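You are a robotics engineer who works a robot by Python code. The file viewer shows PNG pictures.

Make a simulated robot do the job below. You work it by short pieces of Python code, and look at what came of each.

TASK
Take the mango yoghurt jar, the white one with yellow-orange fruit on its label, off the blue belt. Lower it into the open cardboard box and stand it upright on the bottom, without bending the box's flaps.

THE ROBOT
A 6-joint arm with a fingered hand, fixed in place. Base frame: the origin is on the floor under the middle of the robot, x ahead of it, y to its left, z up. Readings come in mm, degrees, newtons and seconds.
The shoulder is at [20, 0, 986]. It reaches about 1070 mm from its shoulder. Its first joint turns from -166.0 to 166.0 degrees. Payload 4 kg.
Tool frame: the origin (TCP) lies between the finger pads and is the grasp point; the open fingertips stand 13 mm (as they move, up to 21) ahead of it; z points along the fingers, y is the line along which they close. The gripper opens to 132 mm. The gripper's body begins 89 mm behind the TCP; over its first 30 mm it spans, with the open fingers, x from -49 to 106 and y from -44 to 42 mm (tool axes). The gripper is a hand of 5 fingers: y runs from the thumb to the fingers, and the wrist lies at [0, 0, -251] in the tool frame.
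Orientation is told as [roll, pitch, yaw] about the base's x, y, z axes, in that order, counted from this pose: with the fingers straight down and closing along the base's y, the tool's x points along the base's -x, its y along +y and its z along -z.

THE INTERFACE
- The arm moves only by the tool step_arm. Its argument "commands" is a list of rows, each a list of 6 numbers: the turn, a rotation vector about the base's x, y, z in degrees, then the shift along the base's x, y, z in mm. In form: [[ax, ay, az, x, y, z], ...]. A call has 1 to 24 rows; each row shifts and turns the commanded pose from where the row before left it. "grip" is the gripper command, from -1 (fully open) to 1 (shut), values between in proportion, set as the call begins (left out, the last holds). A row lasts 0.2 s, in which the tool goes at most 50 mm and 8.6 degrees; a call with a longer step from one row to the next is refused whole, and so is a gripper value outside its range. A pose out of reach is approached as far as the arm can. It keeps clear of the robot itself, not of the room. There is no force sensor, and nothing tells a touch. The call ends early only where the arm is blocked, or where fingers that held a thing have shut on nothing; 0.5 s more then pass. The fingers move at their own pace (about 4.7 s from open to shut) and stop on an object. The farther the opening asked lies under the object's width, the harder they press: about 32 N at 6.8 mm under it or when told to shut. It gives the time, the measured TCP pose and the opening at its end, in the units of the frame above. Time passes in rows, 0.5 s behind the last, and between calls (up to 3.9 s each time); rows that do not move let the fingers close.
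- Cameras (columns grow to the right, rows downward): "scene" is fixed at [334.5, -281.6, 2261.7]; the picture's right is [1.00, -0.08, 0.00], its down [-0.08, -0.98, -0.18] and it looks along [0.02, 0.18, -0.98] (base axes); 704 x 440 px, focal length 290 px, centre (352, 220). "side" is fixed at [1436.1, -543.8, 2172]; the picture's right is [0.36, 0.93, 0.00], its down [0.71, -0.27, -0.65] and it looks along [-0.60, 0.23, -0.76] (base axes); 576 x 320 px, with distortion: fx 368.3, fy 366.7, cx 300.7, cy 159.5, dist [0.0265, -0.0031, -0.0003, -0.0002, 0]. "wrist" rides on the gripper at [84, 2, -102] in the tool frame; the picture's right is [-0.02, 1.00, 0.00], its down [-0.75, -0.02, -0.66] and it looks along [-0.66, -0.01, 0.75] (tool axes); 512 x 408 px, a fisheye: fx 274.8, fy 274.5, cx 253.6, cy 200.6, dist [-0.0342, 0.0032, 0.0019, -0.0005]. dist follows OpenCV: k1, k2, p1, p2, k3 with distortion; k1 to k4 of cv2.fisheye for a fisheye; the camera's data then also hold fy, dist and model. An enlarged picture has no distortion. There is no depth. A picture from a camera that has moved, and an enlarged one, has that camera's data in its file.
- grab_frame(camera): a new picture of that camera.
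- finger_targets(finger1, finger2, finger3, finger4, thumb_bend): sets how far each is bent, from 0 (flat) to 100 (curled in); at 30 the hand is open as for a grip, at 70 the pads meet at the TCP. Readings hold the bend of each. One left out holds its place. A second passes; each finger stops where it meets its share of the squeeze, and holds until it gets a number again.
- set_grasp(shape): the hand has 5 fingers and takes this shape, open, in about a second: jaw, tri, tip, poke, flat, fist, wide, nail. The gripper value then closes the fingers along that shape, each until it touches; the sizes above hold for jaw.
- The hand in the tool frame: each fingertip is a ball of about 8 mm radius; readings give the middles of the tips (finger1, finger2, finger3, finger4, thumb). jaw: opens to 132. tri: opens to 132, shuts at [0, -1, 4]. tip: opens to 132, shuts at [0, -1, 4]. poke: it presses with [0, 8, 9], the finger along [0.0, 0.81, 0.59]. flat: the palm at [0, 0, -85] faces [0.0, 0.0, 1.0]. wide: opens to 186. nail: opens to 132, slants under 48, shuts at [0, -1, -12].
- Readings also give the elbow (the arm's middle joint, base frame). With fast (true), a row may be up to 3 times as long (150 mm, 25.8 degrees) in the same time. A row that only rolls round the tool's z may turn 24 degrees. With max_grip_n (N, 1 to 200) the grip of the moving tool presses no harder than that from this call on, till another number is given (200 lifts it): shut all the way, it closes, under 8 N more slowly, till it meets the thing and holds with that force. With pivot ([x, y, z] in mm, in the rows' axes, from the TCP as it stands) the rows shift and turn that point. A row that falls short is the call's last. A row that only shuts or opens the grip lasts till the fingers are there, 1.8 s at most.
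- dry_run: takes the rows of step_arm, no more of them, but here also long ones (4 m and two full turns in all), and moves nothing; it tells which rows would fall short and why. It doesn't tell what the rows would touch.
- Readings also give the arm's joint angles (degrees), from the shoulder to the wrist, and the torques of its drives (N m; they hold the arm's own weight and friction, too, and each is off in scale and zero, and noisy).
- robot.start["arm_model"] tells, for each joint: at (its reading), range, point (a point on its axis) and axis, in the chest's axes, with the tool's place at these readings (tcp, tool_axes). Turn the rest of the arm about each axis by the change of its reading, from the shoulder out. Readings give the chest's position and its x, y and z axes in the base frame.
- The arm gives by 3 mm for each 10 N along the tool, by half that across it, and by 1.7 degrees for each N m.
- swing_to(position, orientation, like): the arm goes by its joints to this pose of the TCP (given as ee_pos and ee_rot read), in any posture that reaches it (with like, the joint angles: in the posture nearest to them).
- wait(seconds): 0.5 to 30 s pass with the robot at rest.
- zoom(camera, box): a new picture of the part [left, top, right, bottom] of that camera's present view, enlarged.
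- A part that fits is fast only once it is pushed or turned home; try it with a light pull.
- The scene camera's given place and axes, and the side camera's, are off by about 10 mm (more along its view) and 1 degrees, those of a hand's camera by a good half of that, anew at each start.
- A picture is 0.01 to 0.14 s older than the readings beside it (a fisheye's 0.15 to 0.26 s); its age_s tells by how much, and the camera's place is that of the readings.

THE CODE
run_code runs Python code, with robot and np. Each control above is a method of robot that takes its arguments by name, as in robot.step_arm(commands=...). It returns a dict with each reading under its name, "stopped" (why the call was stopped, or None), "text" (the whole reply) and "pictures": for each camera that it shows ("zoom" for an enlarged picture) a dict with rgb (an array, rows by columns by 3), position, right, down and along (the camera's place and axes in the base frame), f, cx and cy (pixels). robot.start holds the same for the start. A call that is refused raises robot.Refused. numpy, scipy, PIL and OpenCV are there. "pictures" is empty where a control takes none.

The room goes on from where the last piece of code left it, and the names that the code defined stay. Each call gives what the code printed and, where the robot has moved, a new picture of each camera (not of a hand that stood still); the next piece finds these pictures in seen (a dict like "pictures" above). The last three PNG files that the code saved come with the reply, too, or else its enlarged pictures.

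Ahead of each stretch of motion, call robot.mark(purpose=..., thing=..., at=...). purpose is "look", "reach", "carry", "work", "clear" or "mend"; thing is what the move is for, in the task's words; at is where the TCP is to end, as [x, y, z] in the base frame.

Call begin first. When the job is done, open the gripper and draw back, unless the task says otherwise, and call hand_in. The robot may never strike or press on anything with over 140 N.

Request:
begin()

```text
The code runs in /workdir/runs/start0.
time: 0.0
ee_pos: [270.0, -325.0, 1167.9]
ee_rot: [0.1, 0.1, 0.0]
gripper_width: 132.0
shape: jaw
bend: [30.0, 30.0, 30.0, 30.0, 30.0]
fingertips: [[34.8, 74.0, 4.8], [12.3, 74.2, 4.1], [-11.9, 73.7, 4.6], [-34.2, 73.7, 4.6], [0.3, -75.1, 3.0]]
joint angles: [52.5, 1.3, 0.0, 98.2, -0.2, 80.5, -142.3]
joint torques: [0.41, -12.23, 0.02, -9.11, -0.03, 0.1, 0.04]
elbow: [50.8, -41.7, 1438.4]
chest position: [-1.5, -0.4, 985.9]
chest axes: [[1.0, 0.0, 0.0], [0.0, 1.0, 0.0], [0.0, 0.0, 1.0]]
at 0 s; pictures: scene, wrist, side
```

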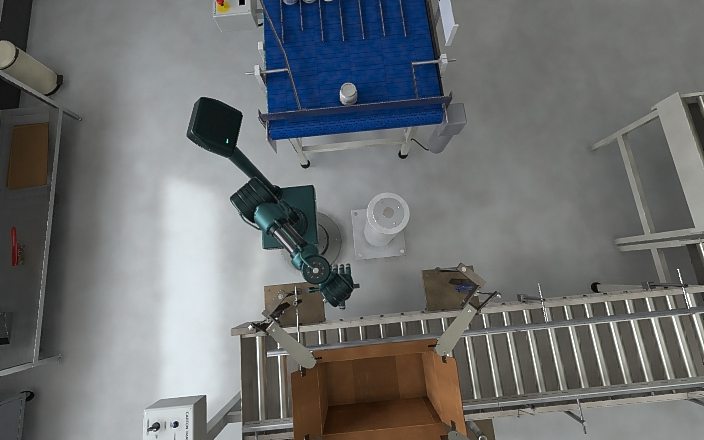

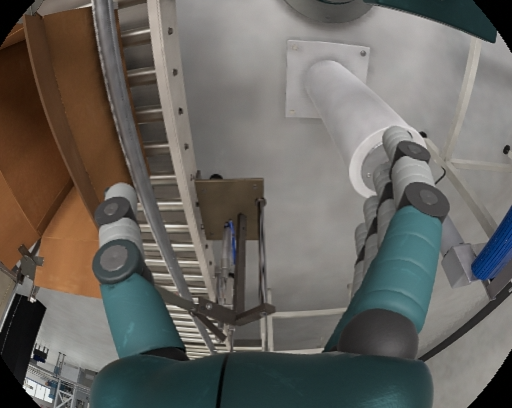

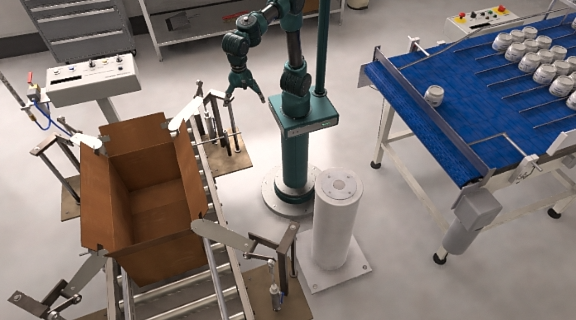

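```python
print(robot.start.keys())
print(robot.start['arm_model'])
for k,v in robot.start['pictures'].items():
    print(k,{a:b for a,b in v.items() if a!='rgb'})
z1=robot.zoom(camera='scene',box=[310,65,390,125])
z2=robot.zoom(camera='side',box=[400,70,470,125])
z3=robot.zoom(camera='side',box=[470,10,576,115])
```

```text
dict_keys(['stopped', 'text', 'time', 'ee_pos', 'ee_rot', 'gripper_width', 'shape', 'bend', 'fingertips', 'joint angles', 'joint torques', 'elbow', 'chest position', 'chest axes', 'pictures', 'arm_model'])
{'at': [52.5, 1.34, 0.0, 98.19, -0.21, 80.49, -142.29], 'range': [[-164.0, 164.0], [-84.0, 118.0], [0.0, 0.0], [2.0, 147.0], [-84.0, 84.0], [-115.0, 115.0], [-172.0, 172.0]], 'point': [[20.0, 0.0, -176.1], [20.0, 0.0, 0.0], [21.9, -2.5, 136.4], [51.0, -40.5, 453.6], [219.2, -259.5, 448.2], [269.9, -325.1, 434.3], [269.9, -325.0, 364.3]], 'axis': [[0.0, 0.0, -1.0], [0.7933, 0.6088, 0.0], [0.0, 0.0, 0.0], [0.7933, 0.6088, 0.0], [-0.1008, 0.1314, -0.9862], [0.7911, 0.6117, 0.0006], [0.0002, 0.0007, -1.0]], 'slides': [False, False, False, False, False, False, False], 'tcp': [269.9, -324.9, 182.9], 'tool_axes': [[-1.0, 0.0001, -0.0002], [0.0001, 1.0, 0.0007], [0.0002, 0.0007, -1.0]]}
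scene {'position': array([ 334.5, -281.6, 2261.7]), 'right': array([ 0.9965, -0.0837,  0.    ]), 'down': array([-0.0823, -0.9797, -0.1827]), 'along': array([ 0.0153,  0.1821, -0.9832]), 'f': 289.7, 'cx': 352.0, 'cy': 220.0, 'age_s': 0.045}
wrist {'position': array([ 186.4, -323.3, 1269.7]), 'right': array([ 0.0199,  0.9998, -0.    ]), 'down': array([ 0.7528, -0.0149,  0.6581]), 'along': array([ 0.658 , -0.0131, -0.7529]), 'f': 274.8, 'cx': 253.6, 'cy': 200.6, 'fy': 274.5, 'dist': array([-0.0342,  0.0032,  0.0019, -0.0005]), 'model': 'fisheye', 'age_s': 0.177}
side {'position': array([1436.1, -543.8, 2172. ]), 'right': array([0.3604, 0.9328, 0.    ]), 'down': array([ 0.7099, -0.2743, -0.6486]), 'along': array([-0.605 ,  0.2338, -0.7611]), 'f': 368.3, 'cx': 300.7, 'cy': 159.5, 'fy': 366.7, 'dist': array([ 0.0265, -0.0031, -0.0003, -0.0002,  0.    ]), 'model': 'radial', 'age_s': 0.038}
at 0 s; pictures: 002_zoom.png, 003_zoom.png, 004_zoom.png
```

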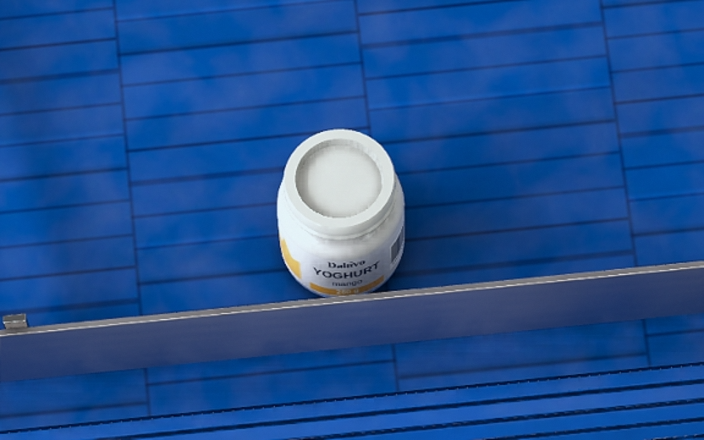

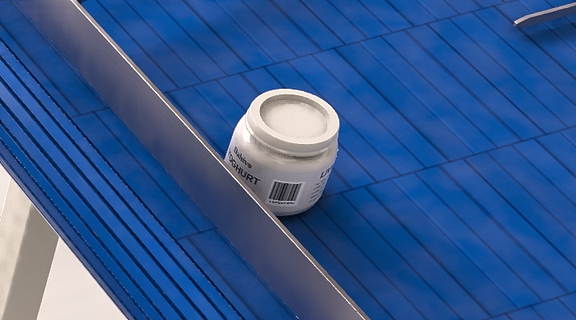

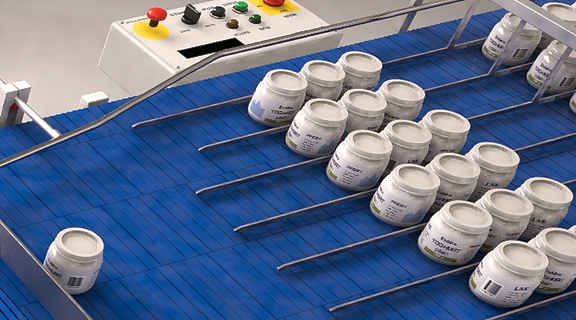

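```python
def show(z):
    p=z['pictures']['zoom']; print({a:b for a,b in p.items() if a!='rgb'}, p['rgb'].shape); return p
p1=show(z1);p2=show(z2);p3=show(z3)
z4=robot.zoom(camera='scene',box=[250,290,490,440]);p4=show(z4)
z5=robot.zoom(camera='side',box=[20,90,300,300]);p5=show(z5)
z6=robot.zoom(camera='scene',box=[230,0,490,162]);p6=show(z6)
```

```text
{'position': array([ 334.5, -281.6, 2261.7]), 'right': array([ 0.9965, -0.0837,  0.    ]), 'down': array([-0.0823, -0.9797, -0.1827]), 'along': array([ 0.0153,  0.1821, -0.9832]), 'f': 2124.5, 'cx': 366.7, 'cy': 1136.7, 'age_s': 0.045} (440, 704, 3)
{'position': array([1436.1, -543.8, 2172. ]), 'right': array([0.3604, 0.9328, 0.    ]), 'down': array([ 0.7099, -0.2743, -0.6486]), 'along': array([-0.605 ,  0.2338, -0.7611]), 'f': 2137.3, 'cx': -487.9, 'cy': 519.7, 'age_s': 0.038} (320, 576, 3)
{'position': array([1436.1, -543.8, 2172. ]), 'right': array([0.3604, 0.9328, 0.    ]), 'down': array([ 0.7099, -0.2743, -0.6486]), 'along': array([-0.605 ,  0.2338, -0.7611]), 'f': 1125.0, 'cx': -331.9, 'cy': 454.3, 'age_s': 0.038} (320, 576, 3)
{'position': array([ 334.5, -281.6, 2261.7]), 'right': array([ 0.9965, -0.0837,  0.    ]), 'down': array([-0.0823, -0.9797, -0.1827]), 'along': array([ 0.0153,  0.1821, -0.9832]), 'f': 849.8, 'cx': 299.2, 'cy': -205.3, 'age_s': 0.045} (440, 704, 3)
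{'position': array([1436.1, -543.8, 2172. ]), 'right': array([0.3604, 0.9328, 0.    ]), 'down': array([ 0.7099, -0.2743, -0.6486]), 'along': array([-0.605 ,  0.2338, -0.7611]), 'f': 560.1, 'cx': 451.8, 'cy': 106.0, 'age_s': 0.038} (320, 576, 3)
{'position': array([ 334.5, -281.6, 2261.7]), 'right': array([ 0.9965, -0.0837,  0.    ]), 'down': array([-0.0823, -0.9797, -0.1827]), 'along': array([ 0.0153,  0.1821, -0.9832]), 'f': 784.4, 'cx': 330.3, 'cy': 595.7, 'age_s': 0.045} (440, 704, 3)
at 0 s; pictures: 005_zoom.png, 006_zoom.png, 007_zoom.png
```

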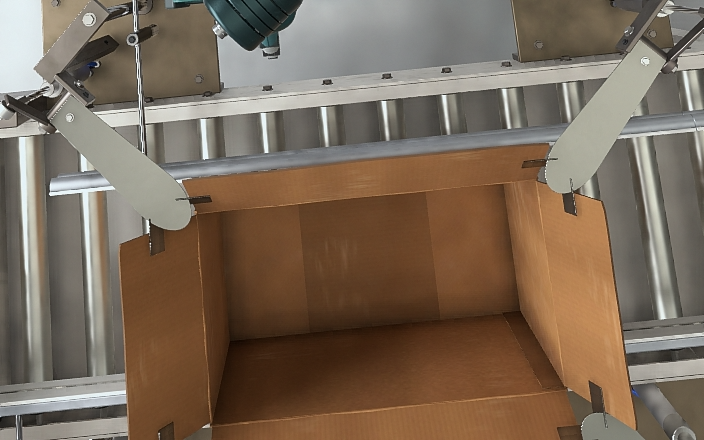

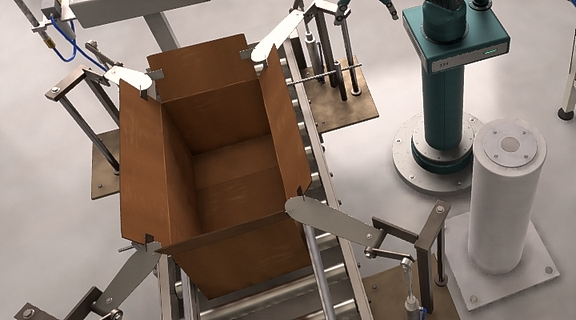

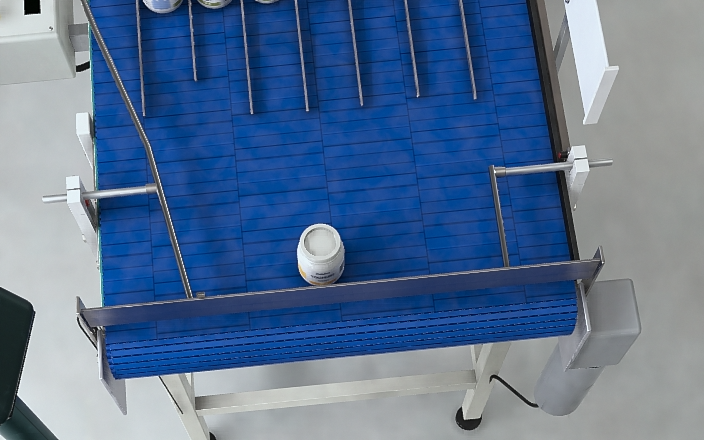

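```python
from PIL import Image, ImageDraw
import cv2
def ray(p,u,v):
    if p.get('model')=='fisheye':
        K=np.array([[p['f'],0,p['cx']],[0,p['fy'],p['cy']],[0,0,1]])
        x,y=cv2.fisheye.undistortPoints(np.array([[[u,v]]],float),K,np.array(p['dist'],float))[0,0]
    elif p.get('model')=='radial':
        K=np.array([[p['f'],0,p['cx']],[0,p['fy'],p['cy']],[0,0,1]])
        x,y=cv2.undistortPoints(np.array([[[u,v]]],float),K,np.array(p['dist'],float))[0,0]
    else:
        x=(u-p['cx'])/p['f'];y=(v-p['cy'])/p.get('fy',p['f'])
    d=x*p['right']+y*p['down']+p['along']
    return np.array(p['position'],float),d/np.linalg.norm(d)
def tri(*rs):
    A=np.zeros((3,3));b=np.zeros(3)
    for o,d in rs:
        M=np.eye(3)-np.outer(d,d);A+=M;b+=M@o
    X=np.linalg.solve(A,b)
    return X.round(1),[round(float(np.linalg.norm(np.cross(X-o,d))),1) for o,d in rs]
def atz(r,z):
    o,d=r;return (o+d*(z-o[2])/d[2]).round(1)
def proj(p,X):
    X=np.atleast_2d(np.array(X,float))-p['position']
    c=np.stack([X@p['right'],X@p['down'],X@p['along']],1)
    K=np.array([[p['f'],0,p['cx']],[0,p.get('fy',p['f']),p['cy']],[0,0,1]])
    if p.get('model')=='fisheye':
        return cv2.fisheye.projectPoints(c[:,None,:],np.zeros(3),np.zeros(3),K,np.array(p['dist'],float))[0][:,0]
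    D=np.array(p['dist'],float) if p.get('model')=='radial' else np.zeros(5)
    return cv2.projectPoints(c,np.zeros(3),np.zeros(3),K,D)[0][:,0]
print('jar top',tri(ray(p1,339,178),ray(p2,294,116)))
def up(p,name,s=2):
    im=Image.fromarray(p['rgb']);im=im.resize((im.width*s,im.height*s),Image.LANCZOS);im.save(name)
z7=robot.zoom(camera='side',box=[60,100,230,195]);p7=show(z7)
z8=robot.zoom(camera='side',box=[60,195,230,290]);p8=show(z8)
z9=robot.zoom(camera='scene',box=[285,325,470,440]);p9=show(z9)
up(p7,'a7.png');up(p8,'a8.png');up(p9,'a9.png')
```

```text
jar top (array([ 386. ,  543.2, 1068.6]), [2.9, 2.9])
{'position': array([1436.1, -543.8, 2172. ]), 'right': array([0.3604, 0.9328, 0.    ]), 'down': array([ 0.7099, -0.2743, -0.6486]), 'along': array([-0.605 ,  0.2338, -0.7611]), 'f': 1237.1, 'cx': 806.3, 'cy': 200.4, 'age_s': 0.038} (320, 576, 3)
{'position': array([1436.1, -543.8, 2172. ]), 'right': array([0.3604, 0.9328, 0.    ]), 'down': array([ 0.7099, -0.2743, -0.6486]), 'along': array([-0.605 ,  0.2338, -0.7611]), 'f': 1237.1, 'cx': 806.1, 'cy': -118.8, 'age_s': 0.038} (320, 576, 3)
{'position': array([ 334.5, -281.6, 2261.7]), 'right': array([ 0.9965, -0.0837,  0.    ]), 'down': array([-0.0823, -0.9797, -0.1827]), 'along': array([ 0.0153,  0.1821, -0.9832]), 'f': 1102.5, 'cx': 255.0, 'cy': -397.2, 'age_s': 0.045} (440, 704, 3)
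at 0 s; pictures: a7.png, a8.png, a9.png
```

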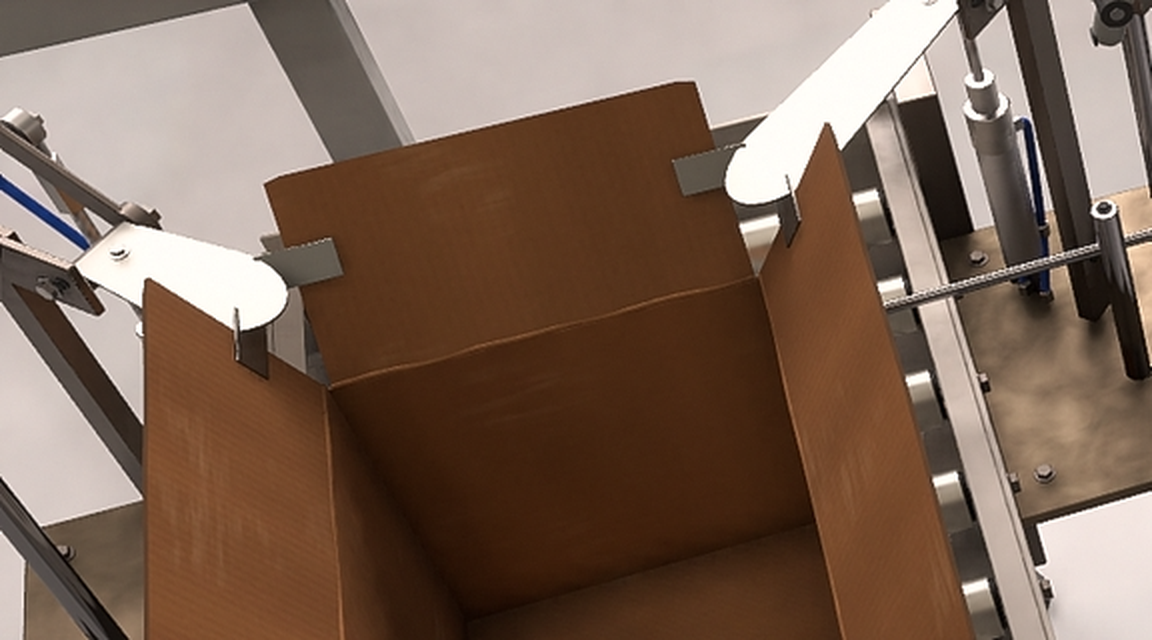

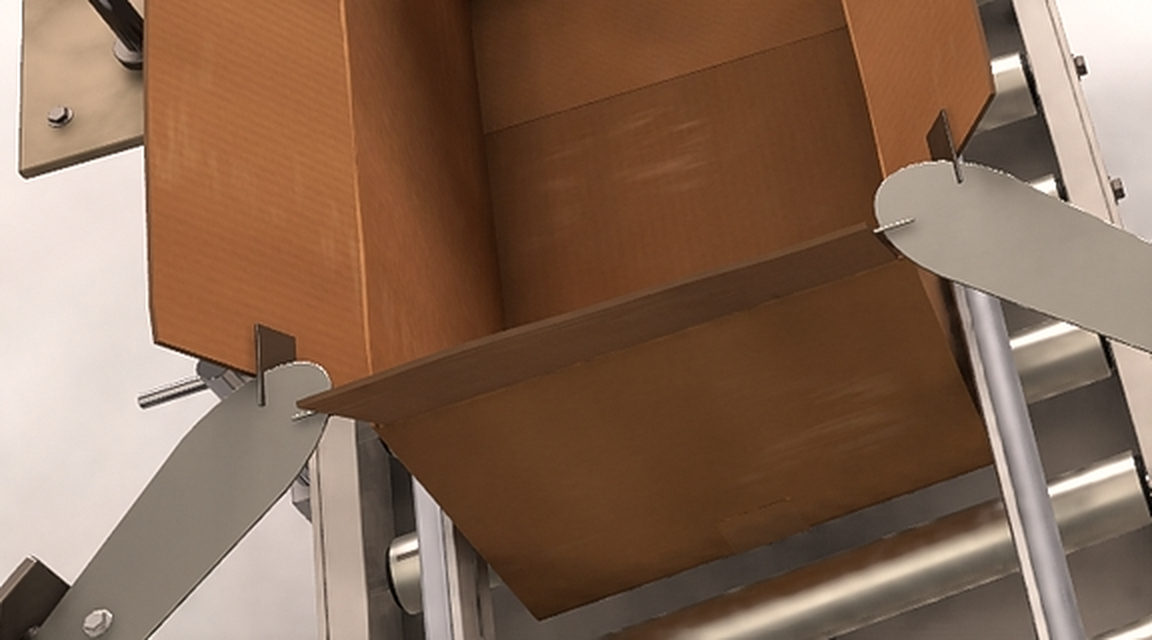

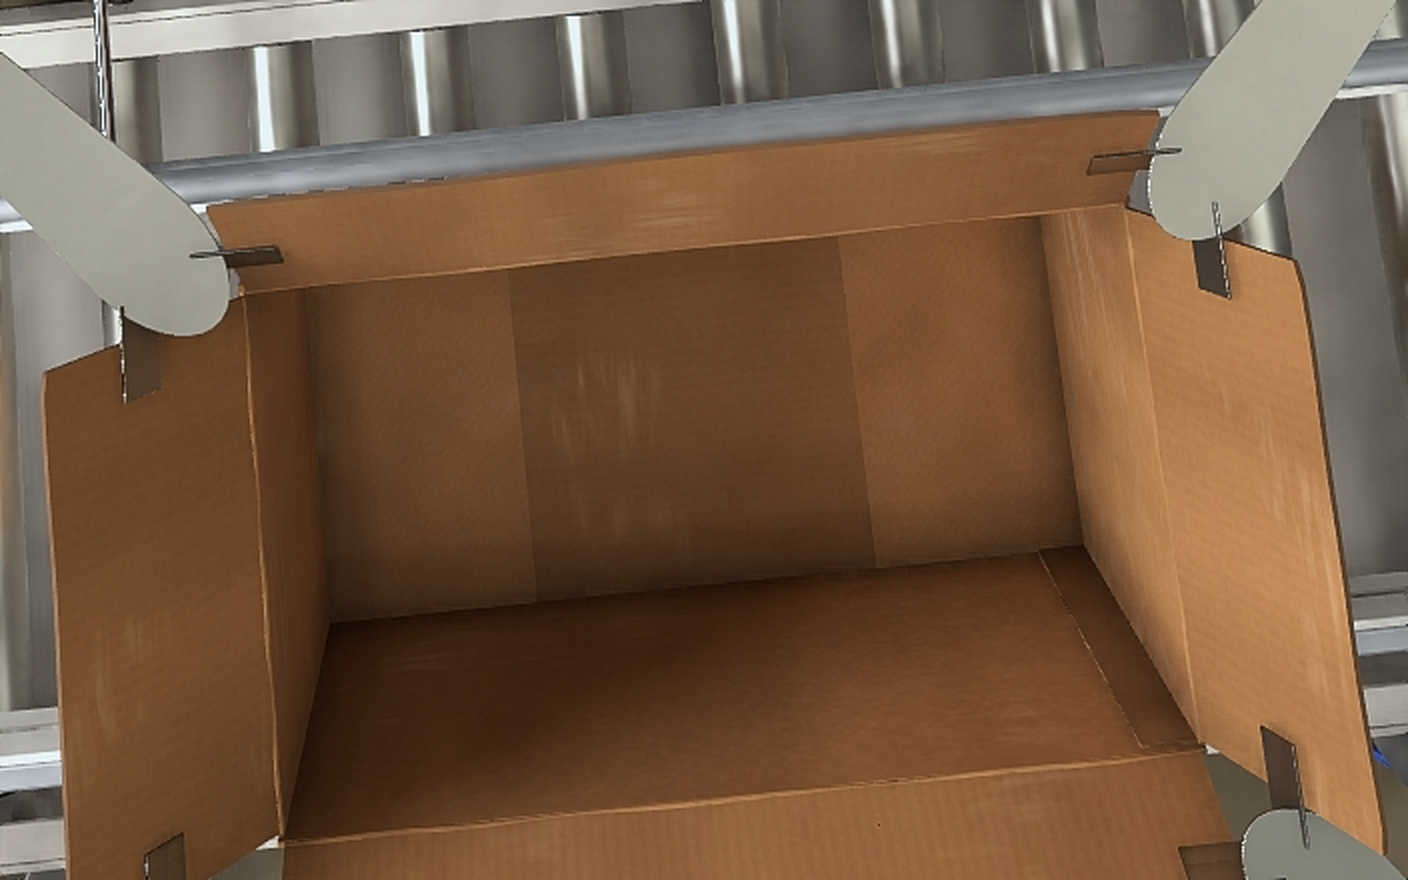

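```python
def r2(p,u,v,s=2): return ray(p,(u+.5)/s-.5,(v+.5)/s-.5)
print('rimNW',tri(r2(p9,244,294),r2(p7,759,277)))
print('rimSW',tri(r2(p9,281,840),r2(p7,329,388)))
print('rimSE',tri(r2(p9,1203,748),r2(p8,375,427)))
print('rimNE',tri(r2(p9,1127,205),r2(p8,905,258)))
print('botSW',tri(r2(p9,331,623),r2(p7,468,620)))
print('botSE',tri(r2(p9,1084,545),r2(p8,538,620)))
print('flapline',tri(r2(p9,537,600),r2(p8,486,133)))
print('flapN W tip',tri(r2(p9,208,206),r2(p7,828,123)))
print('flapN E tip',tri(r2(p9,1158,112),r2(p8,993,93)))
print('flapW N tip',tri(r2(p9,45,373),r2(p7,694,82)))
print('flapE N tip',tri(r2(p9,1297,260),r2(p8,865,224)))
print('flapE S tip',tri(r2(p9,1384,852),r2(p8,298,403)))
za=robot.zoom(camera='scene',box=[290,240,380,320]);pa=show(za)
zb=robot.zoom(camera='side',box=[200,20,300,115]);pb=show(zb)
up(pa,'aa.png');up(pb,'ab.png')
pw0=robot.start['pictures']['wrist'];up(pw0,'w0.png',3)
```

```text
rimNW (array([ 152.2, -654.7,  942.7]), [15.1, 15.1])
rimSW (array([ 155. , -930.6,  942.9]), [16.4, 16.4])
rimSE (array([ 656.6, -931.6,  935.7]), [16.7, 16.7])
rimNE (array([ 652.7, -652. ,  931.8]), [14.4, 14.4])
botSW (array([ 161.8, -928.3,  691.6]), [17.1, 17.1])
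botSE (array([ 658.6, -930.7,  674.3]), [17.5, 17.5])
flapline (array([ 296.2, -928. ,  686.7]), [17.1, 17.1])
flapN W tip (array([ 152.3, -579.6, 1060.4]), [15.4, 15.4])
flapN E tip (array([ 646.1, -577.3, 1050.3]), [15.1, 15.1])
flapW N tip (array([  61.6, -657.2, 1043.8]), [15.8, 15.8])
flapE N tip (array([ 705.8, -653.6, 1056.6]), [15.9, 15.9])
flapE S tip (array([ 708.7, -925.5, 1058.9]), [16.4, 16.4])
{'position': array([ 334.5, -281.6, 2261.7]), 'right': array([ 0.9965, -0.0837,  0.    ]), 'down': array([-0.0823, -0.9797, -0.1827]), 'along': array([ 0.0153,  0.1821, -0.9832]), 'f': 1593.4, 'cx': 445.5, 'cy': -110.0, 'age_s': 0.045} (440, 704, 3)
{'position': array([1436.1, -543.8, 2172. ]), 'right': array([0.3604, 0.9328, 0.    ]), 'down': array([ 0.7099, -0.2743, -0.6486]), 'along': array([-0.605 ,  0.2338, -0.7611]), 'f': 1240.4, 'cx': 458.2, 'cy': 470.1, 'age_s': 0.038} (320, 576, 3)
at 0 s; pictures: aa.png, ab.png, w0.png
```

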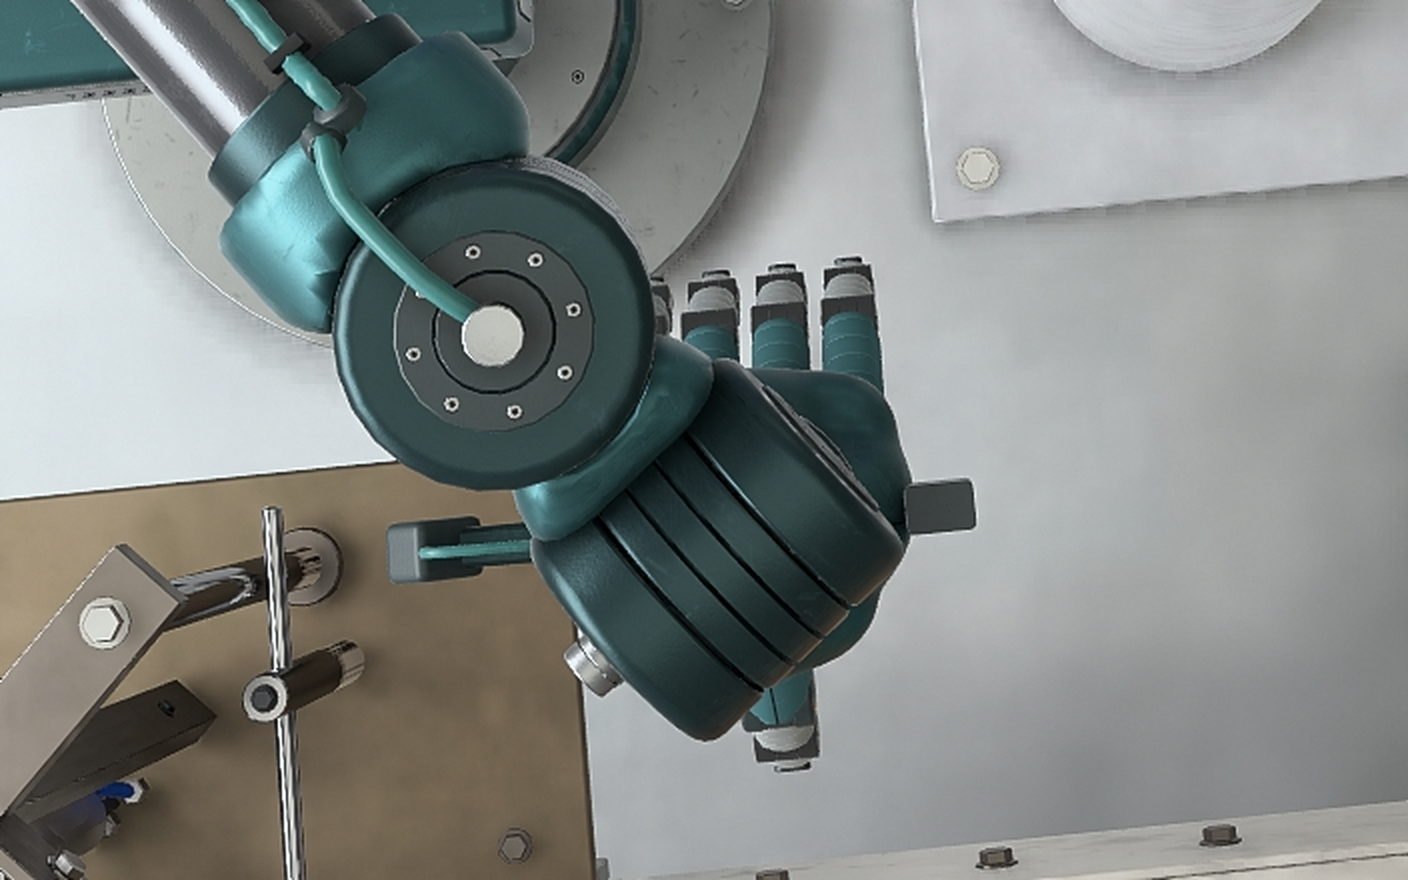

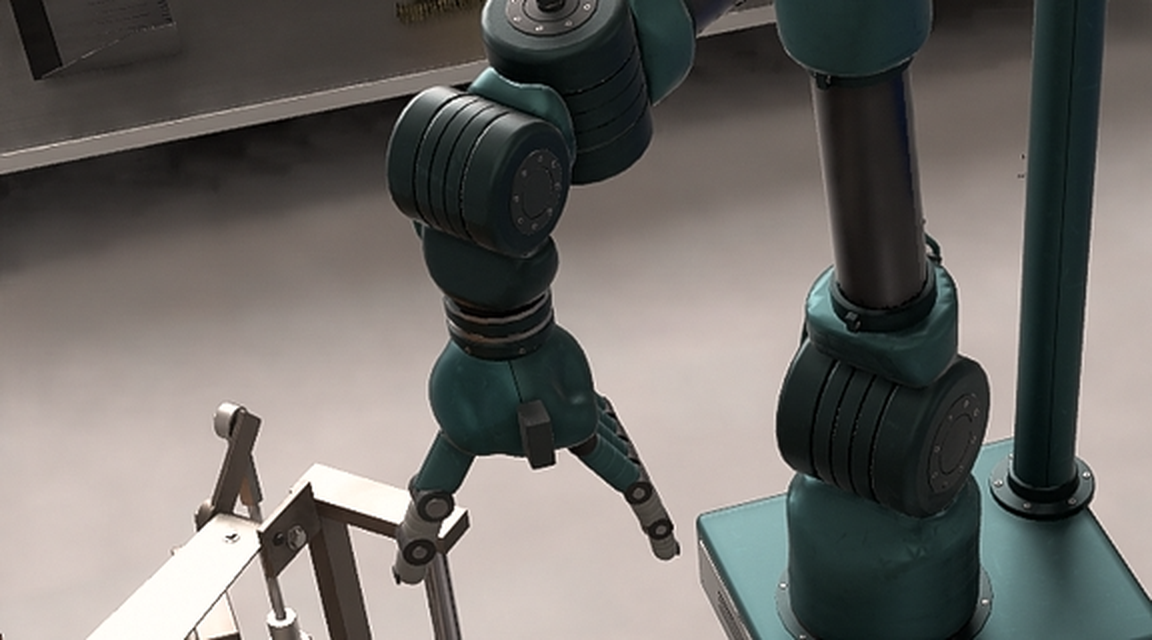

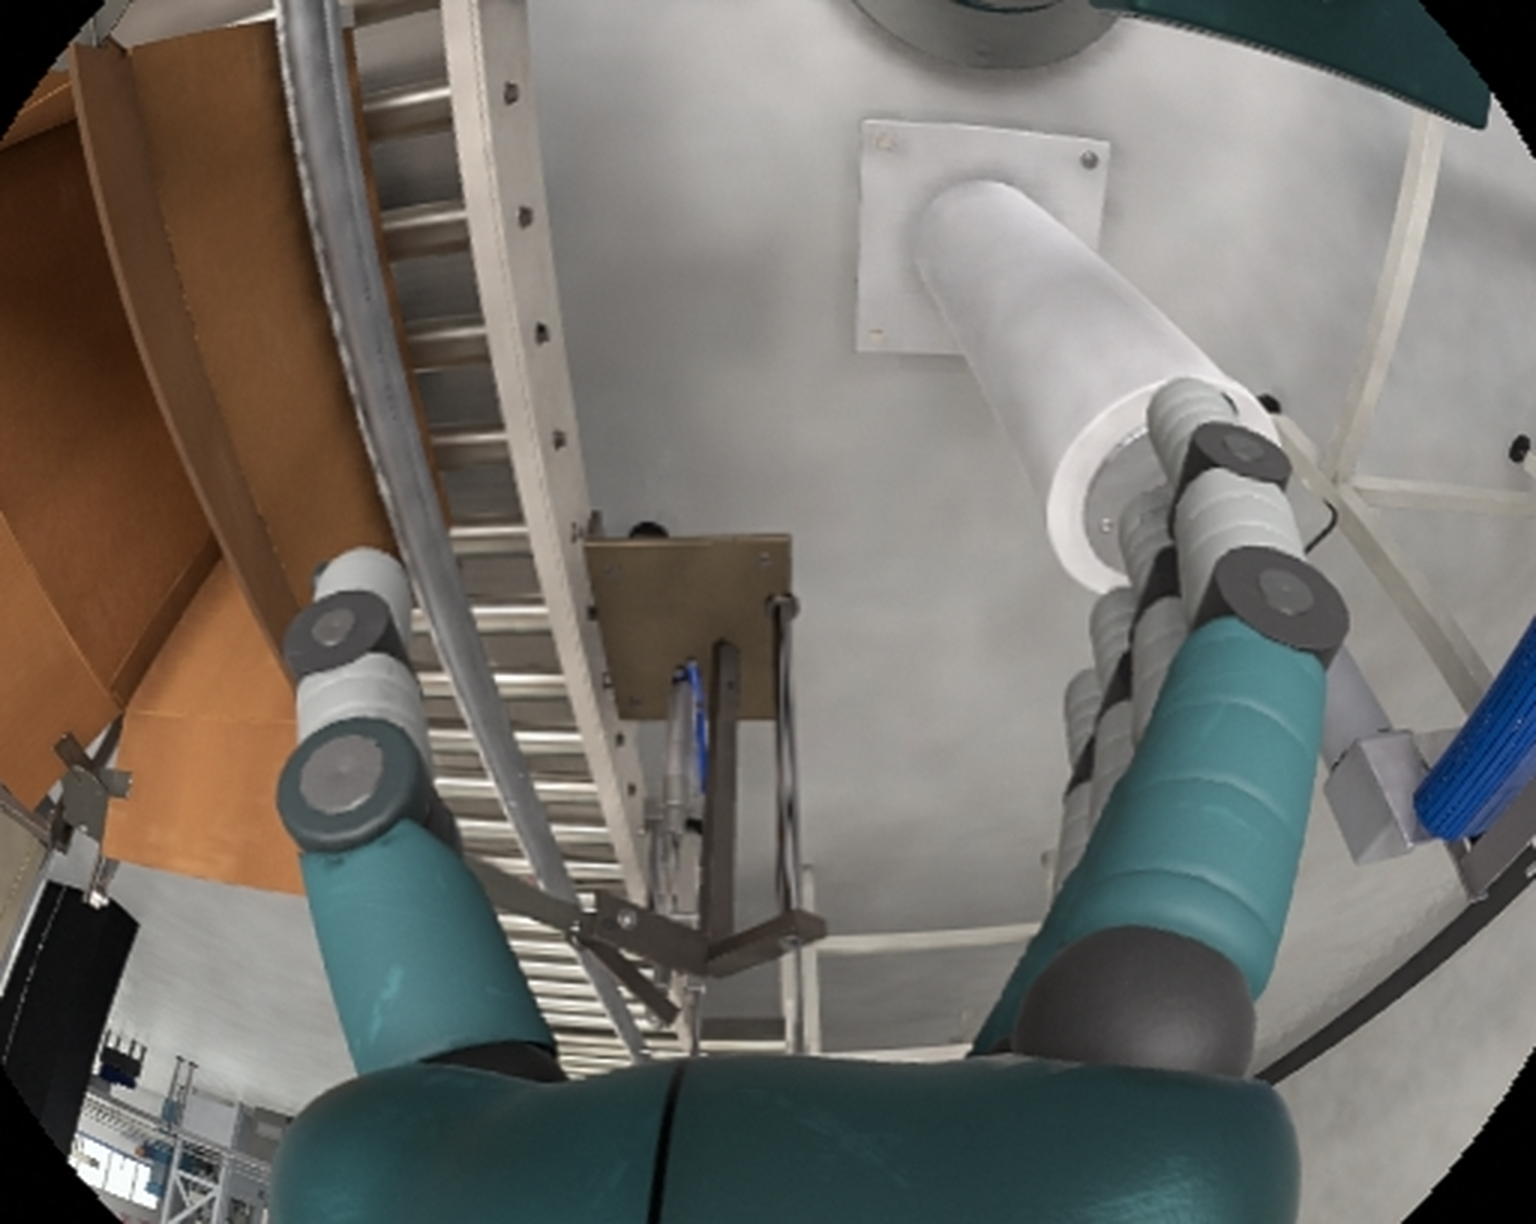

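```python
zc=robot.zoom(camera='scene',box=[255,175,425,281]);pc=show(zc)
zd=robot.zoom(camera='side',box=[240,150,400,300]);pd=show(zd)
ze=robot.zoom(camera='side',box=[340,30,576,200]);pe=show(ze)
up(pc,'ac.png');up(pd,'ad.png');up(pe,'ae.png')
```

```text
{'position': array([ 334.5, -281.6, 2261.7]), 'right': array([ 0.9965, -0.0837,  0.    ]), 'down': array([-0.0823, -0.9797, -0.1827]), 'along': array([ 0.0153,  0.1821, -0.9832]), 'f': 1199.7, 'cx': 401.7, 'cy': 186.9, 'age_s': 0.045} (440, 704, 3)
{'position': array([1436.1, -543.8, 2172. ]), 'right': array([0.3604, 0.9328, 0.    ]), 'down': array([ 0.7099, -0.2743, -0.6486]), 'along': array([-0.605 ,  0.2338, -0.7611]), 'f': 784.5, 'cx': 246.9, 'cy': 20.3, 'age_s': 0.038} (320, 576, 3)
{'position': array([1436.1, -543.8, 2172. ]), 'right': array([0.3604, 0.9328, 0.    ]), 'down': array([ 0.7099, -0.2743, -0.6486]), 'along': array([-0.605 ,  0.2338, -0.7611]), 'f': 692.1, 'cx': 17.5, 'cy': 243.4, 'age_s': 0.038} (320, 576, 3)
at 0 s; pictures: ac.png, ad.png, ae.png
```

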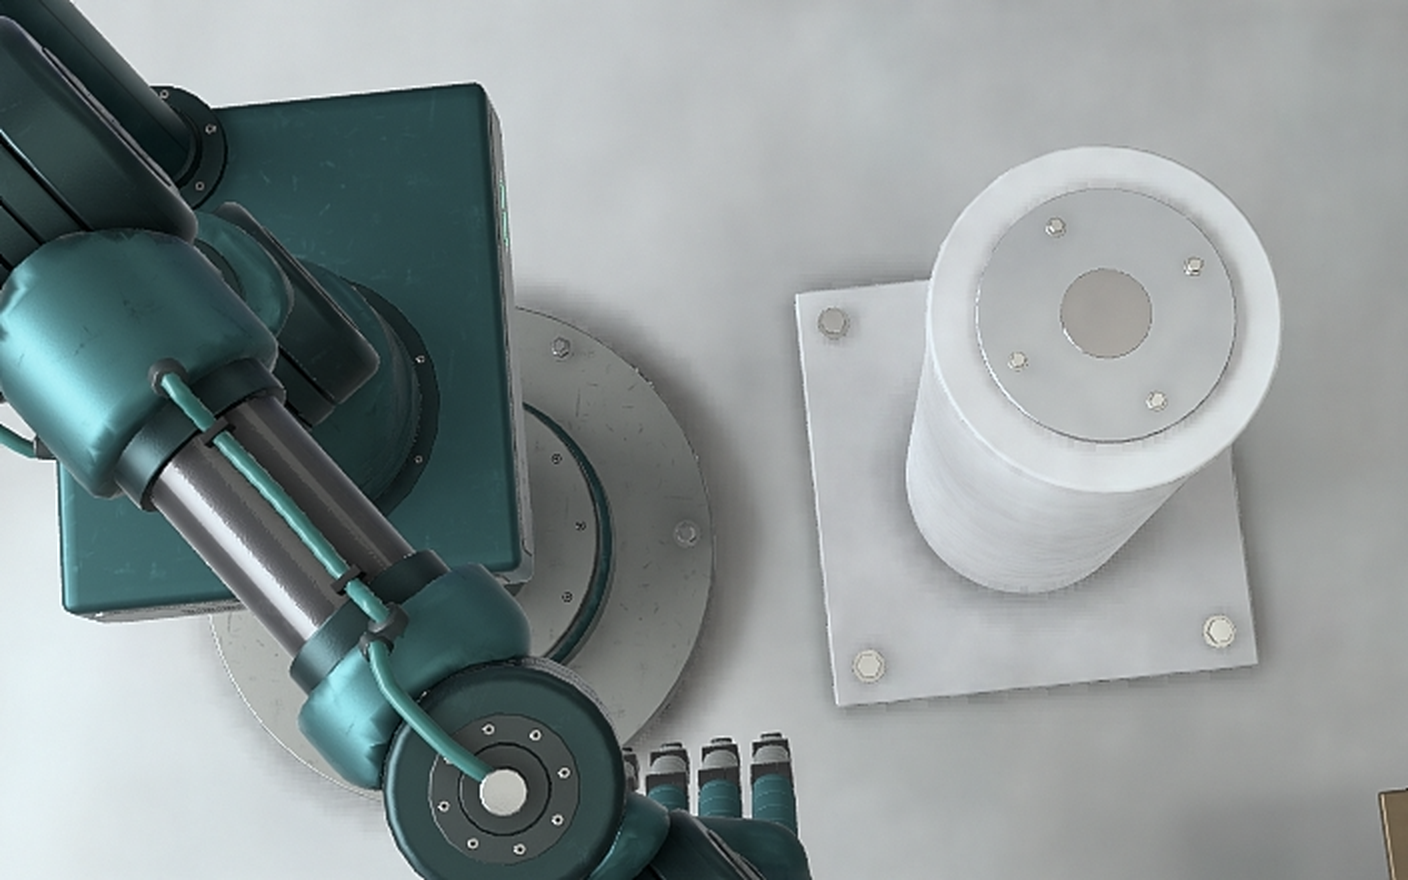

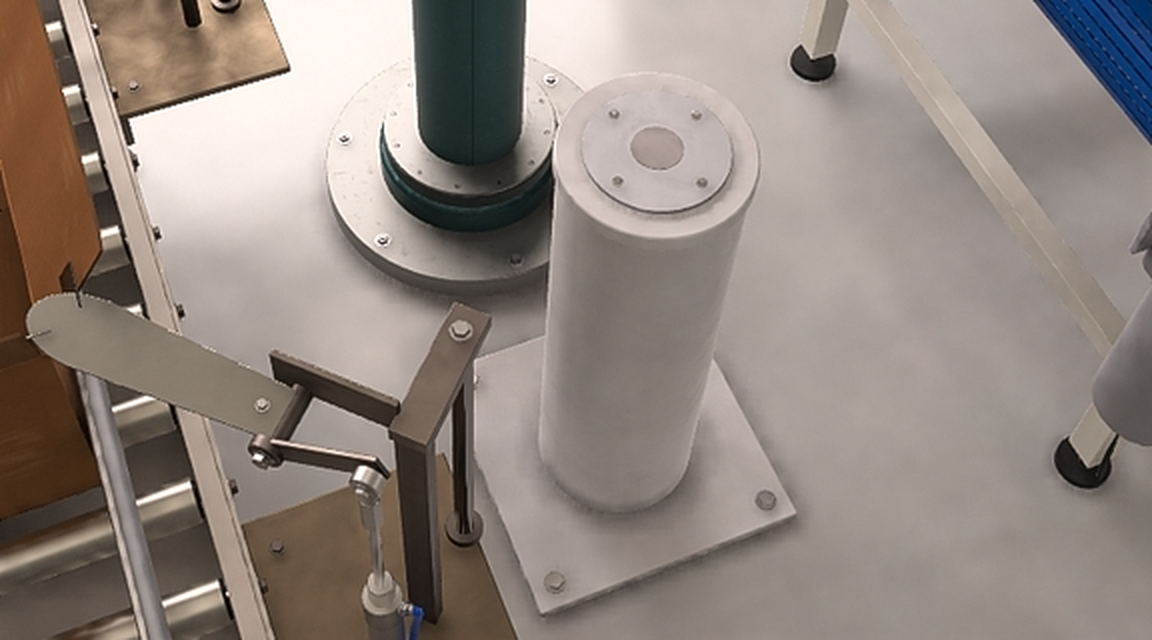

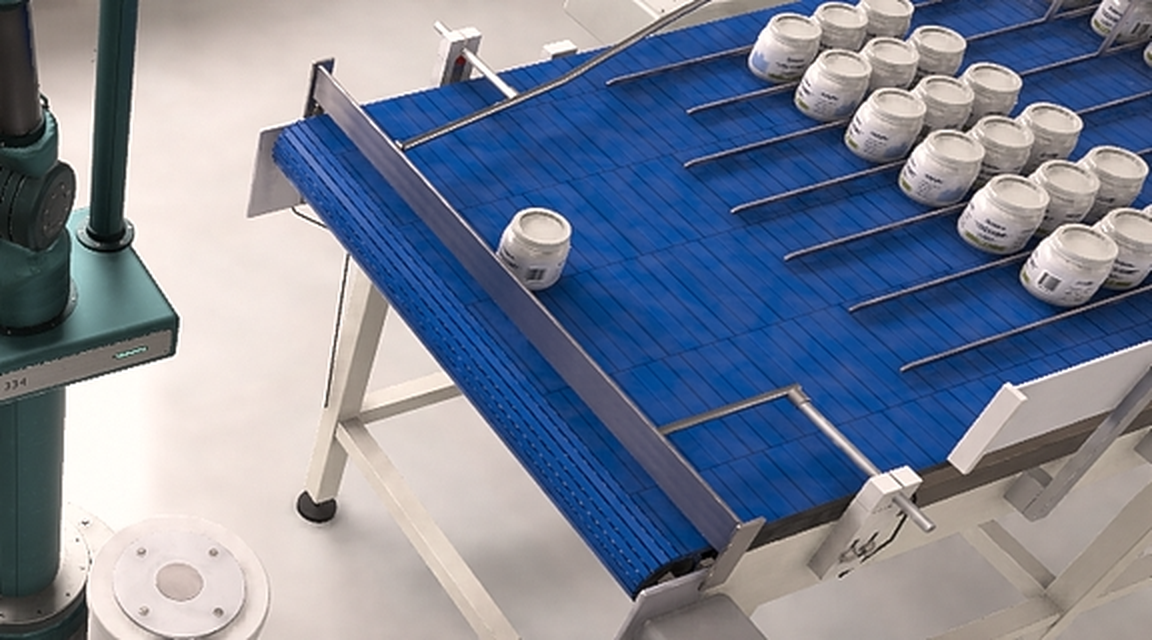

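```python
from scipy.optimize import least_squares
from scipy.spatial.transform import Rotation as Rot
def s_(u,v,s): return ((u+.5)/s-.5,(v+.5)/s-.5)
R0=np.diag([-1.,1,-1])
def toolR(rot): return Rot.from_euler('xyz',rot,degrees=True).as_matrix()@R0
pw0['toolR']=toolR(robot.start['ee_rot'])
obs=[]  # name, cam, pic, uv, sigma px
def add(n,cam,p,u,v,s=1,sig=1.0): obs.append((n,cam,p,s_(u,v,s),sig))
add('jar','scene',p1,339,178);add('jar','side',p2,294,116)
for n,a,pp,b in [('rimNW',(244,294),p7,(759,277)),('rimSW',(281,840),p7,(329,388)),('rimSE',(1203,748),p8,(375,427)),('botSW',(331,623),p7,(468,620)),('fNW',(208,206),p7,(828,123)),('fNE',(1158,112),p8,(993,93)),('fWN',(45,373),p7,(694,82)),('fEN',(1297,260),p8,(865,224)),('fES',(1384,852),p8,(298,403)),('fl',(537,600),p8,(486,133))]:
    add(n,'scene',p9,*a,2,1.5);add(n,'side',pp,*b,2,1.5)
add('ped','scene',pc,1106,313,2,.7);add('ped','side',pd,658,148,2,.7)
add('bSE','scene',pc,1219,631,2,.7);add('bSE','side',pd,555,581,2,.7);add('bSE','wrist',pw0,875,337,3,.7)
add('bSW','scene',pc,868,665,2,.7);add('bSW','wrist',pw0,884,143,3,.7)
add('bNW','scene',pc,833,322,2,.7);add('bNW','wrist',pw0,1089,160,3,.7)
add('rb0','scene',pc,686,533,2,.7);add('rb0','side',pd,516,260,2,.7)
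add('rb60','scene',pc,561,347,2,.7);add('rb300','side',pd,383,240,2,.7);add('rb240','side',pd,345,138,2,.7);add('rb120','side',pd,551,78,2,.7)
add('fNW','wrist',pw0,76,45,3,1.5);add('rimNW','wrist',pw0,131,50,3,1.5);add('rimSE','wrist',pw0,122,711,3,1.5);add('fES','wrist',pw0,104,858,3,1.5)
for i,(a,b) in enumerate(zip([(144,116),(195,80),(252,113),(307,110),(362,106),(417,97),(475,99)],[(608,83),(688,112),(685,165),(732,212),(785,258),(850,309),(902,369)])):
    add(f'rod{i}','scene',p6,*a,1,1);add(f'rod{i}','side',pe,*b,2,1)
add('j5cap','scene',pa,492,335,2,1);add('j6cap','side',pb,540,190,2,1.5)
add('f4','side',pb,665,548,2,2);add('th','side',pb,412,570,2,2)
ch=np.array([0,0,986.])
def linecon(n,o,d,sig):
    o=np.array(o,float);d=np.array(d,float)/np.linalg.norm(d)
    return lambda P:np.cross(P[n]-o,d)/sig
def ptcon(n,X,sig):
    X=np.array(X,float);return lambda P:(P[n]-X)/sig
def basecon(P):
    r=[]
    c=(P['rb60']+P['rb240']+P['rb120']+P['rb300'])/4
    rad=np.linalg.norm(P['rb0']-c)
    for a in (0,60,120,240,300):
        r+=list((P[f'rb{a}']-c-rad*np.array([np.cos(np.radians(a)),np.sin(np.radians(a)),0]))/1.0)
    r+=[c[1]/1.5,(c[2]-30)/12,(c[0]-5)/15]
    return np.array(r)
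cons=[linecon('j5cap',ch+[219.2,-259.5,448.2],[-0.1008,0.1314,-0.9862],1.5),ptcon('j5cap',ch+[226,-268,448+70],30),
 linecon('j6cap',ch+[269.9,-325.1,434.3],[0.7911,0.6117,0],1.5),ptcon('j6cap',ch+[269.9+40,-325.1+31,434.3],15),
 ptcon('f4',[304.3,-251.3,1163.5],2),ptcon('th',[269.8,-400.5,1165],2),basecon,
 lambda P:np.array([P['rimNW'][2]-P['rimSW'][2],P['rimSE'][2]-P['rimSW'][2],P['fl'][2]-P['botSW'][2]])/2.5,
 lambda P:np.array([P['bSE'][2]-P['bSW'][2],P['bNW'][2]-P['bSW'][2]])/1.,
 lambda P:np.array([P[f'rod{i}'][2]-P['rod3'][2] for i in (0,1,2,4,5,6)])/2.]
def corr(cam,p,c):
    e=c[cam];q=dict(p)
    if cam=='wrist':
        T=p['toolR'];dR=Rot.from_rotvec(T@np.radians(e[:3])).as_matrix();dp=T@e[3:]
    else:
        dR=Rot.from_rotvec(np.radians(e[:3])).as_matrix();dp=e[3:]
    for k in('right','down','along'):q[k]=dR@p[k]
    q['position']=p['position']+dp
    return q
P={}
def solve(verbose=True):
    global C,P
    names=sorted({o[0] for o in obs})
    X0=[]
    for n in names:
        if n in P: X0.append(P[n]);continue
        rs=[ray(o[2],*o[3]) for o in obs if o[0]==n]
        X0.append(tri(*rs)[0] if len(rs)>1 else atz(rs[0],30 if n.startswith('rb') else 1200))
    dirs=[ray(o[2],*o[3]) for o in obs]
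    def unpack(x): return {'scene':x[:6],'side':x[6:12],'wrist':x[12:18]},{n:x[18+3*i:21+3*i] for i,n in enumerate(names)}
    def f(x):
        c,Pp=unpack(x);r=[]
        for k,(a,b) in {'scene':(.8,10),'side':(.8,10),'wrist':(.45,4)}.items():
            r+= [c[k][:3]/a,c[k][3:]/b]
        dRs={k:Rot.from_rotvec(np.radians(c[k][:3])).as_matrix() for k in c}
        for o,(oo,d) in zip(obs,dirs):
            cam=o[1]
            if cam=='wrist':
                T=o[2]['toolR'];d2=T@(dRs[cam]@(T.T@d));o2=oo+T@c[cam][3:]
            else: d2=dRs[cam]@d;o2=oo+c[cam][3:]
            v=Pp[o[0]]-o2;v=v/np.linalg.norm(v)
            r.append((v-d2)*o[2]['f']/o[4])
        for k in cons:r.append(k(Pp))
        return np.concatenate(r)
    s=least_squares(f,np.concatenate([np.zeros(18)]+X0),loss='soft_l1',f_scale=2,x_scale='jac',max_nfev=60)
    C,P=unpack(s.x)
    cov=np.linalg.pinv(s.jac.T@s.jac);sd=np.sqrt(np.diag(cov))
    if verbose:
        print('cost',s.cost,{k:v.round(2) for k,v in C.items()})
        rr=np.linalg.norm(s.fun[18:18+3*len(obs)].reshape(-1,3),axis=1)
        for i,n in enumerate(names):print(n,P[n].round(1),sd[18+3*i:21+3*i].round(1),[round(float(rr[j]),1) for j,o in enumerate(obs) if o[0]==n])
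solve()
```

```text
cost 12.352175423221604 {'scene': array([ 0.44,  0.79, -0.09, -3.39, -9.79, 12.18]), 'side': array([ 0.38, -0.76,  0.44, -1.75, 18.91, -1.33]), 'wrist': array([-0.35,  0.12, -0.32,  4.64,  0.26, -4.14])}
bNW [368.1 193.7  14. ] [ 6.   3.  10.2] [0.1, 0.1]
bSE [ 702.7 -133.7   14. ] [ 5.7  3.2 10.2] [0.2, 0.3, 1.0]
bSW [ 372.  -136.6   14. ] [ 5.7  2.5 10.2] [0.1, 0.2]
botSW [ 128.4 -941.5  615.1] [5.5 4.6 6.2] [0.1, 0.1]
f4 [ 304.8 -251.2 1162.9] [1.9 1.7 1.9] [0.5]
fEN [ 699.  -650.8 1020. ] [3.9 3.4 4.4] [0.3, 0.3]
fES [ 700.9 -930.8 1018.3] [4.5 4.5 4.3] [0.3, 0.3, 0.2]
fNE [ 638.1 -572.6 1013.6] [3.6 3.  4.3] [0.1, 0.1]
fNW [ 126.1 -578.6 1011.7] [3.3 2.7 4. ] [0.5, 0.6, 0.9]
fWN [  29.1 -660.2  991.3] [4.  3.2 5. ] [0.1, 0.1]
fl [ 270.2 -939.   615. ] [5.2 4.6 6.2] [0.2, 0.2]
j5cap [ 226.1 -268.5 1502.2] [ 2.7  2.7 21.2] [0.0]
j6cap [ 302.  -300.3 1420.4] [2.9 2.1 1.4] [0.1]
jar [ 369.7  580.3 1037.5] [4.5 4.7 5. ] [0.2, 0.2]
ped [534.   27.7 742.7] [3.7 2.3 5.3] [0.2, 0.4]
rb0 [213.7  -0.9  41.2] [5.8 1.7 9.3] [0.8, 0.6]
rb120 [-109.1  186.2   41.2] [6.8 2.2 9.3] [0.7]
rb240 [-109.2 -186.5   41.2] [6.8 2.  9.3] [0.5]
rb300 [ 105.9 -187.    41.2] [6.1 2.  9.3] [0.6]
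rb60 [106.6 186.1  41.1] [6.1 2.1 9.3] [0.9]
rimNW [ 122.7 -656.3  886.1] [3.8 3.  4.1] [0.3, 0.2, 0.3]
rimSE [ 646.4 -938.7  886.2] [4.5 4.5 4.2] [0.4, 0.2, 0.5]
rimSW [ 126.1 -942.6  886.2] [4.7 4.3 4.1] [0.3, 0.3]
rod0 [ 57.1 928.6 971.6] [6.7 7.8 6.7] [0.3, 0.3]
rod1 [159.1 998.3 971.7] [6.7 8.1 6.7] [0.2, 0.3]
rod2 [264.1 913.1 972. ] [6.2 7.5 6.6] [0.3, 0.4]
rod3 [370.3 909.3 971.8] [6.1 7.4 6.4] [0.3, 0.6]
rod4 [475.7 908.8 972. ] [6.1 7.5 6.6] [0.2, 0.3]
rod5 [583.5 919.6 971.7] [6.2 7.6 6.6] [0.4, 0.5]
rod6 [693.  903.5 972. ] [6.3 7.6 6.6] [0.3, 0.5]
th [ 270.9 -400.3 1163.8] [2.  1.7 2. ] [1.0]
at 0 s; pictures: none, as the robot has not moved
```

```python
q1=corr('scene',p1,C);q2=corr('side',p2,C);q6=corr('scene',p6,C);qe=corr('side',pe,C)
J=P['jar']
for q,ws in((q1,(110,128)),(q2,(93,112))):
    d=(J-q['position'])@q['along'];print(d,[w*d/q['f'] for w in ws])
def crop(p,box,s,name,circ=None,q=None):
    im=Image.fromarray(p['rgb']).crop(box);im=im.resize((im.width*s,im.height*s),Image.LANCZOS)
    if circ:
        d=ImageDraw.Draw(im)
        for (c,r,col) in circ:
            t=np.linspace(0,2*np.pi,90);X=np.array(c)+r*np.stack([np.cos(t),np.sin(t),0*t],1)
            uv=(proj(q,X)-box[:2]+.5)*s-.5
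            for u,v in uv:d.ellipse([u-1,v-1,u+1,v+1],fill=col)
    im.save(name)
circ=[(J,35,'red'),(J-[0,0,12],35,'orange'),(J-[0,0,35],41,'green'),(J-[0,0,70],41,'cyan'),(J-[0,0,88],35,'magenta')]
crop(p1,(240,110,440,330),5,'j1.png',circ,q1);crop(p2,(190,70,380,240),6,'j2.png',circ,q2)
# stop plate's top edge: meet the two planes
def plane(q,a,b):
    o,d1=ray(q,*a);_,d2=ray(q,*b);n=np.cross(d1,d2);n/=np.linalg.norm(n);return n,n@o
n1,c1=plane(q1,(0,333),(703,263));n2,c2=plane(q2,(75,0),(368,319))
for x in(300,370,440):print('plate top',x,np.linalg.solve(np.array([n1[1:],n2[1:]]),[c1-n1[0]*x,c2-n2[0]*x]))
n1,c1=plane(q1,(0,382),(703,313));n2,c2=plane(q2,(14,0),(320,319))
for x in(300,370,440):print('plate bottom',x,np.linalg.solve(np.array([n1[1:],n2[1:]]),[c1-n1[0]*x,c2-n2[0]*x]))
```

```text
1379.3851881965898 [np.float64(71.42027333566715), np.float64(83.10722715423087)]
1763.8792440627321 [np.float64(76.7514011593291), np.float64(92.43179494456837)]
plate top 300 [ 496.14741818 1032.60836623]
plate top 370 [ 496.84749438 1033.15789406]
plate top 440 [ 497.54757058 1033.7074219 ]
plate bottom 300 [ 480.75695119 1000.81281499]
plate bottom 370 [ 475.97238225 1010.23308067]
plate bottom 440 [ 471.18781331 1019.65334636]
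at 0 s; pictures: j1.png, j2.png
```

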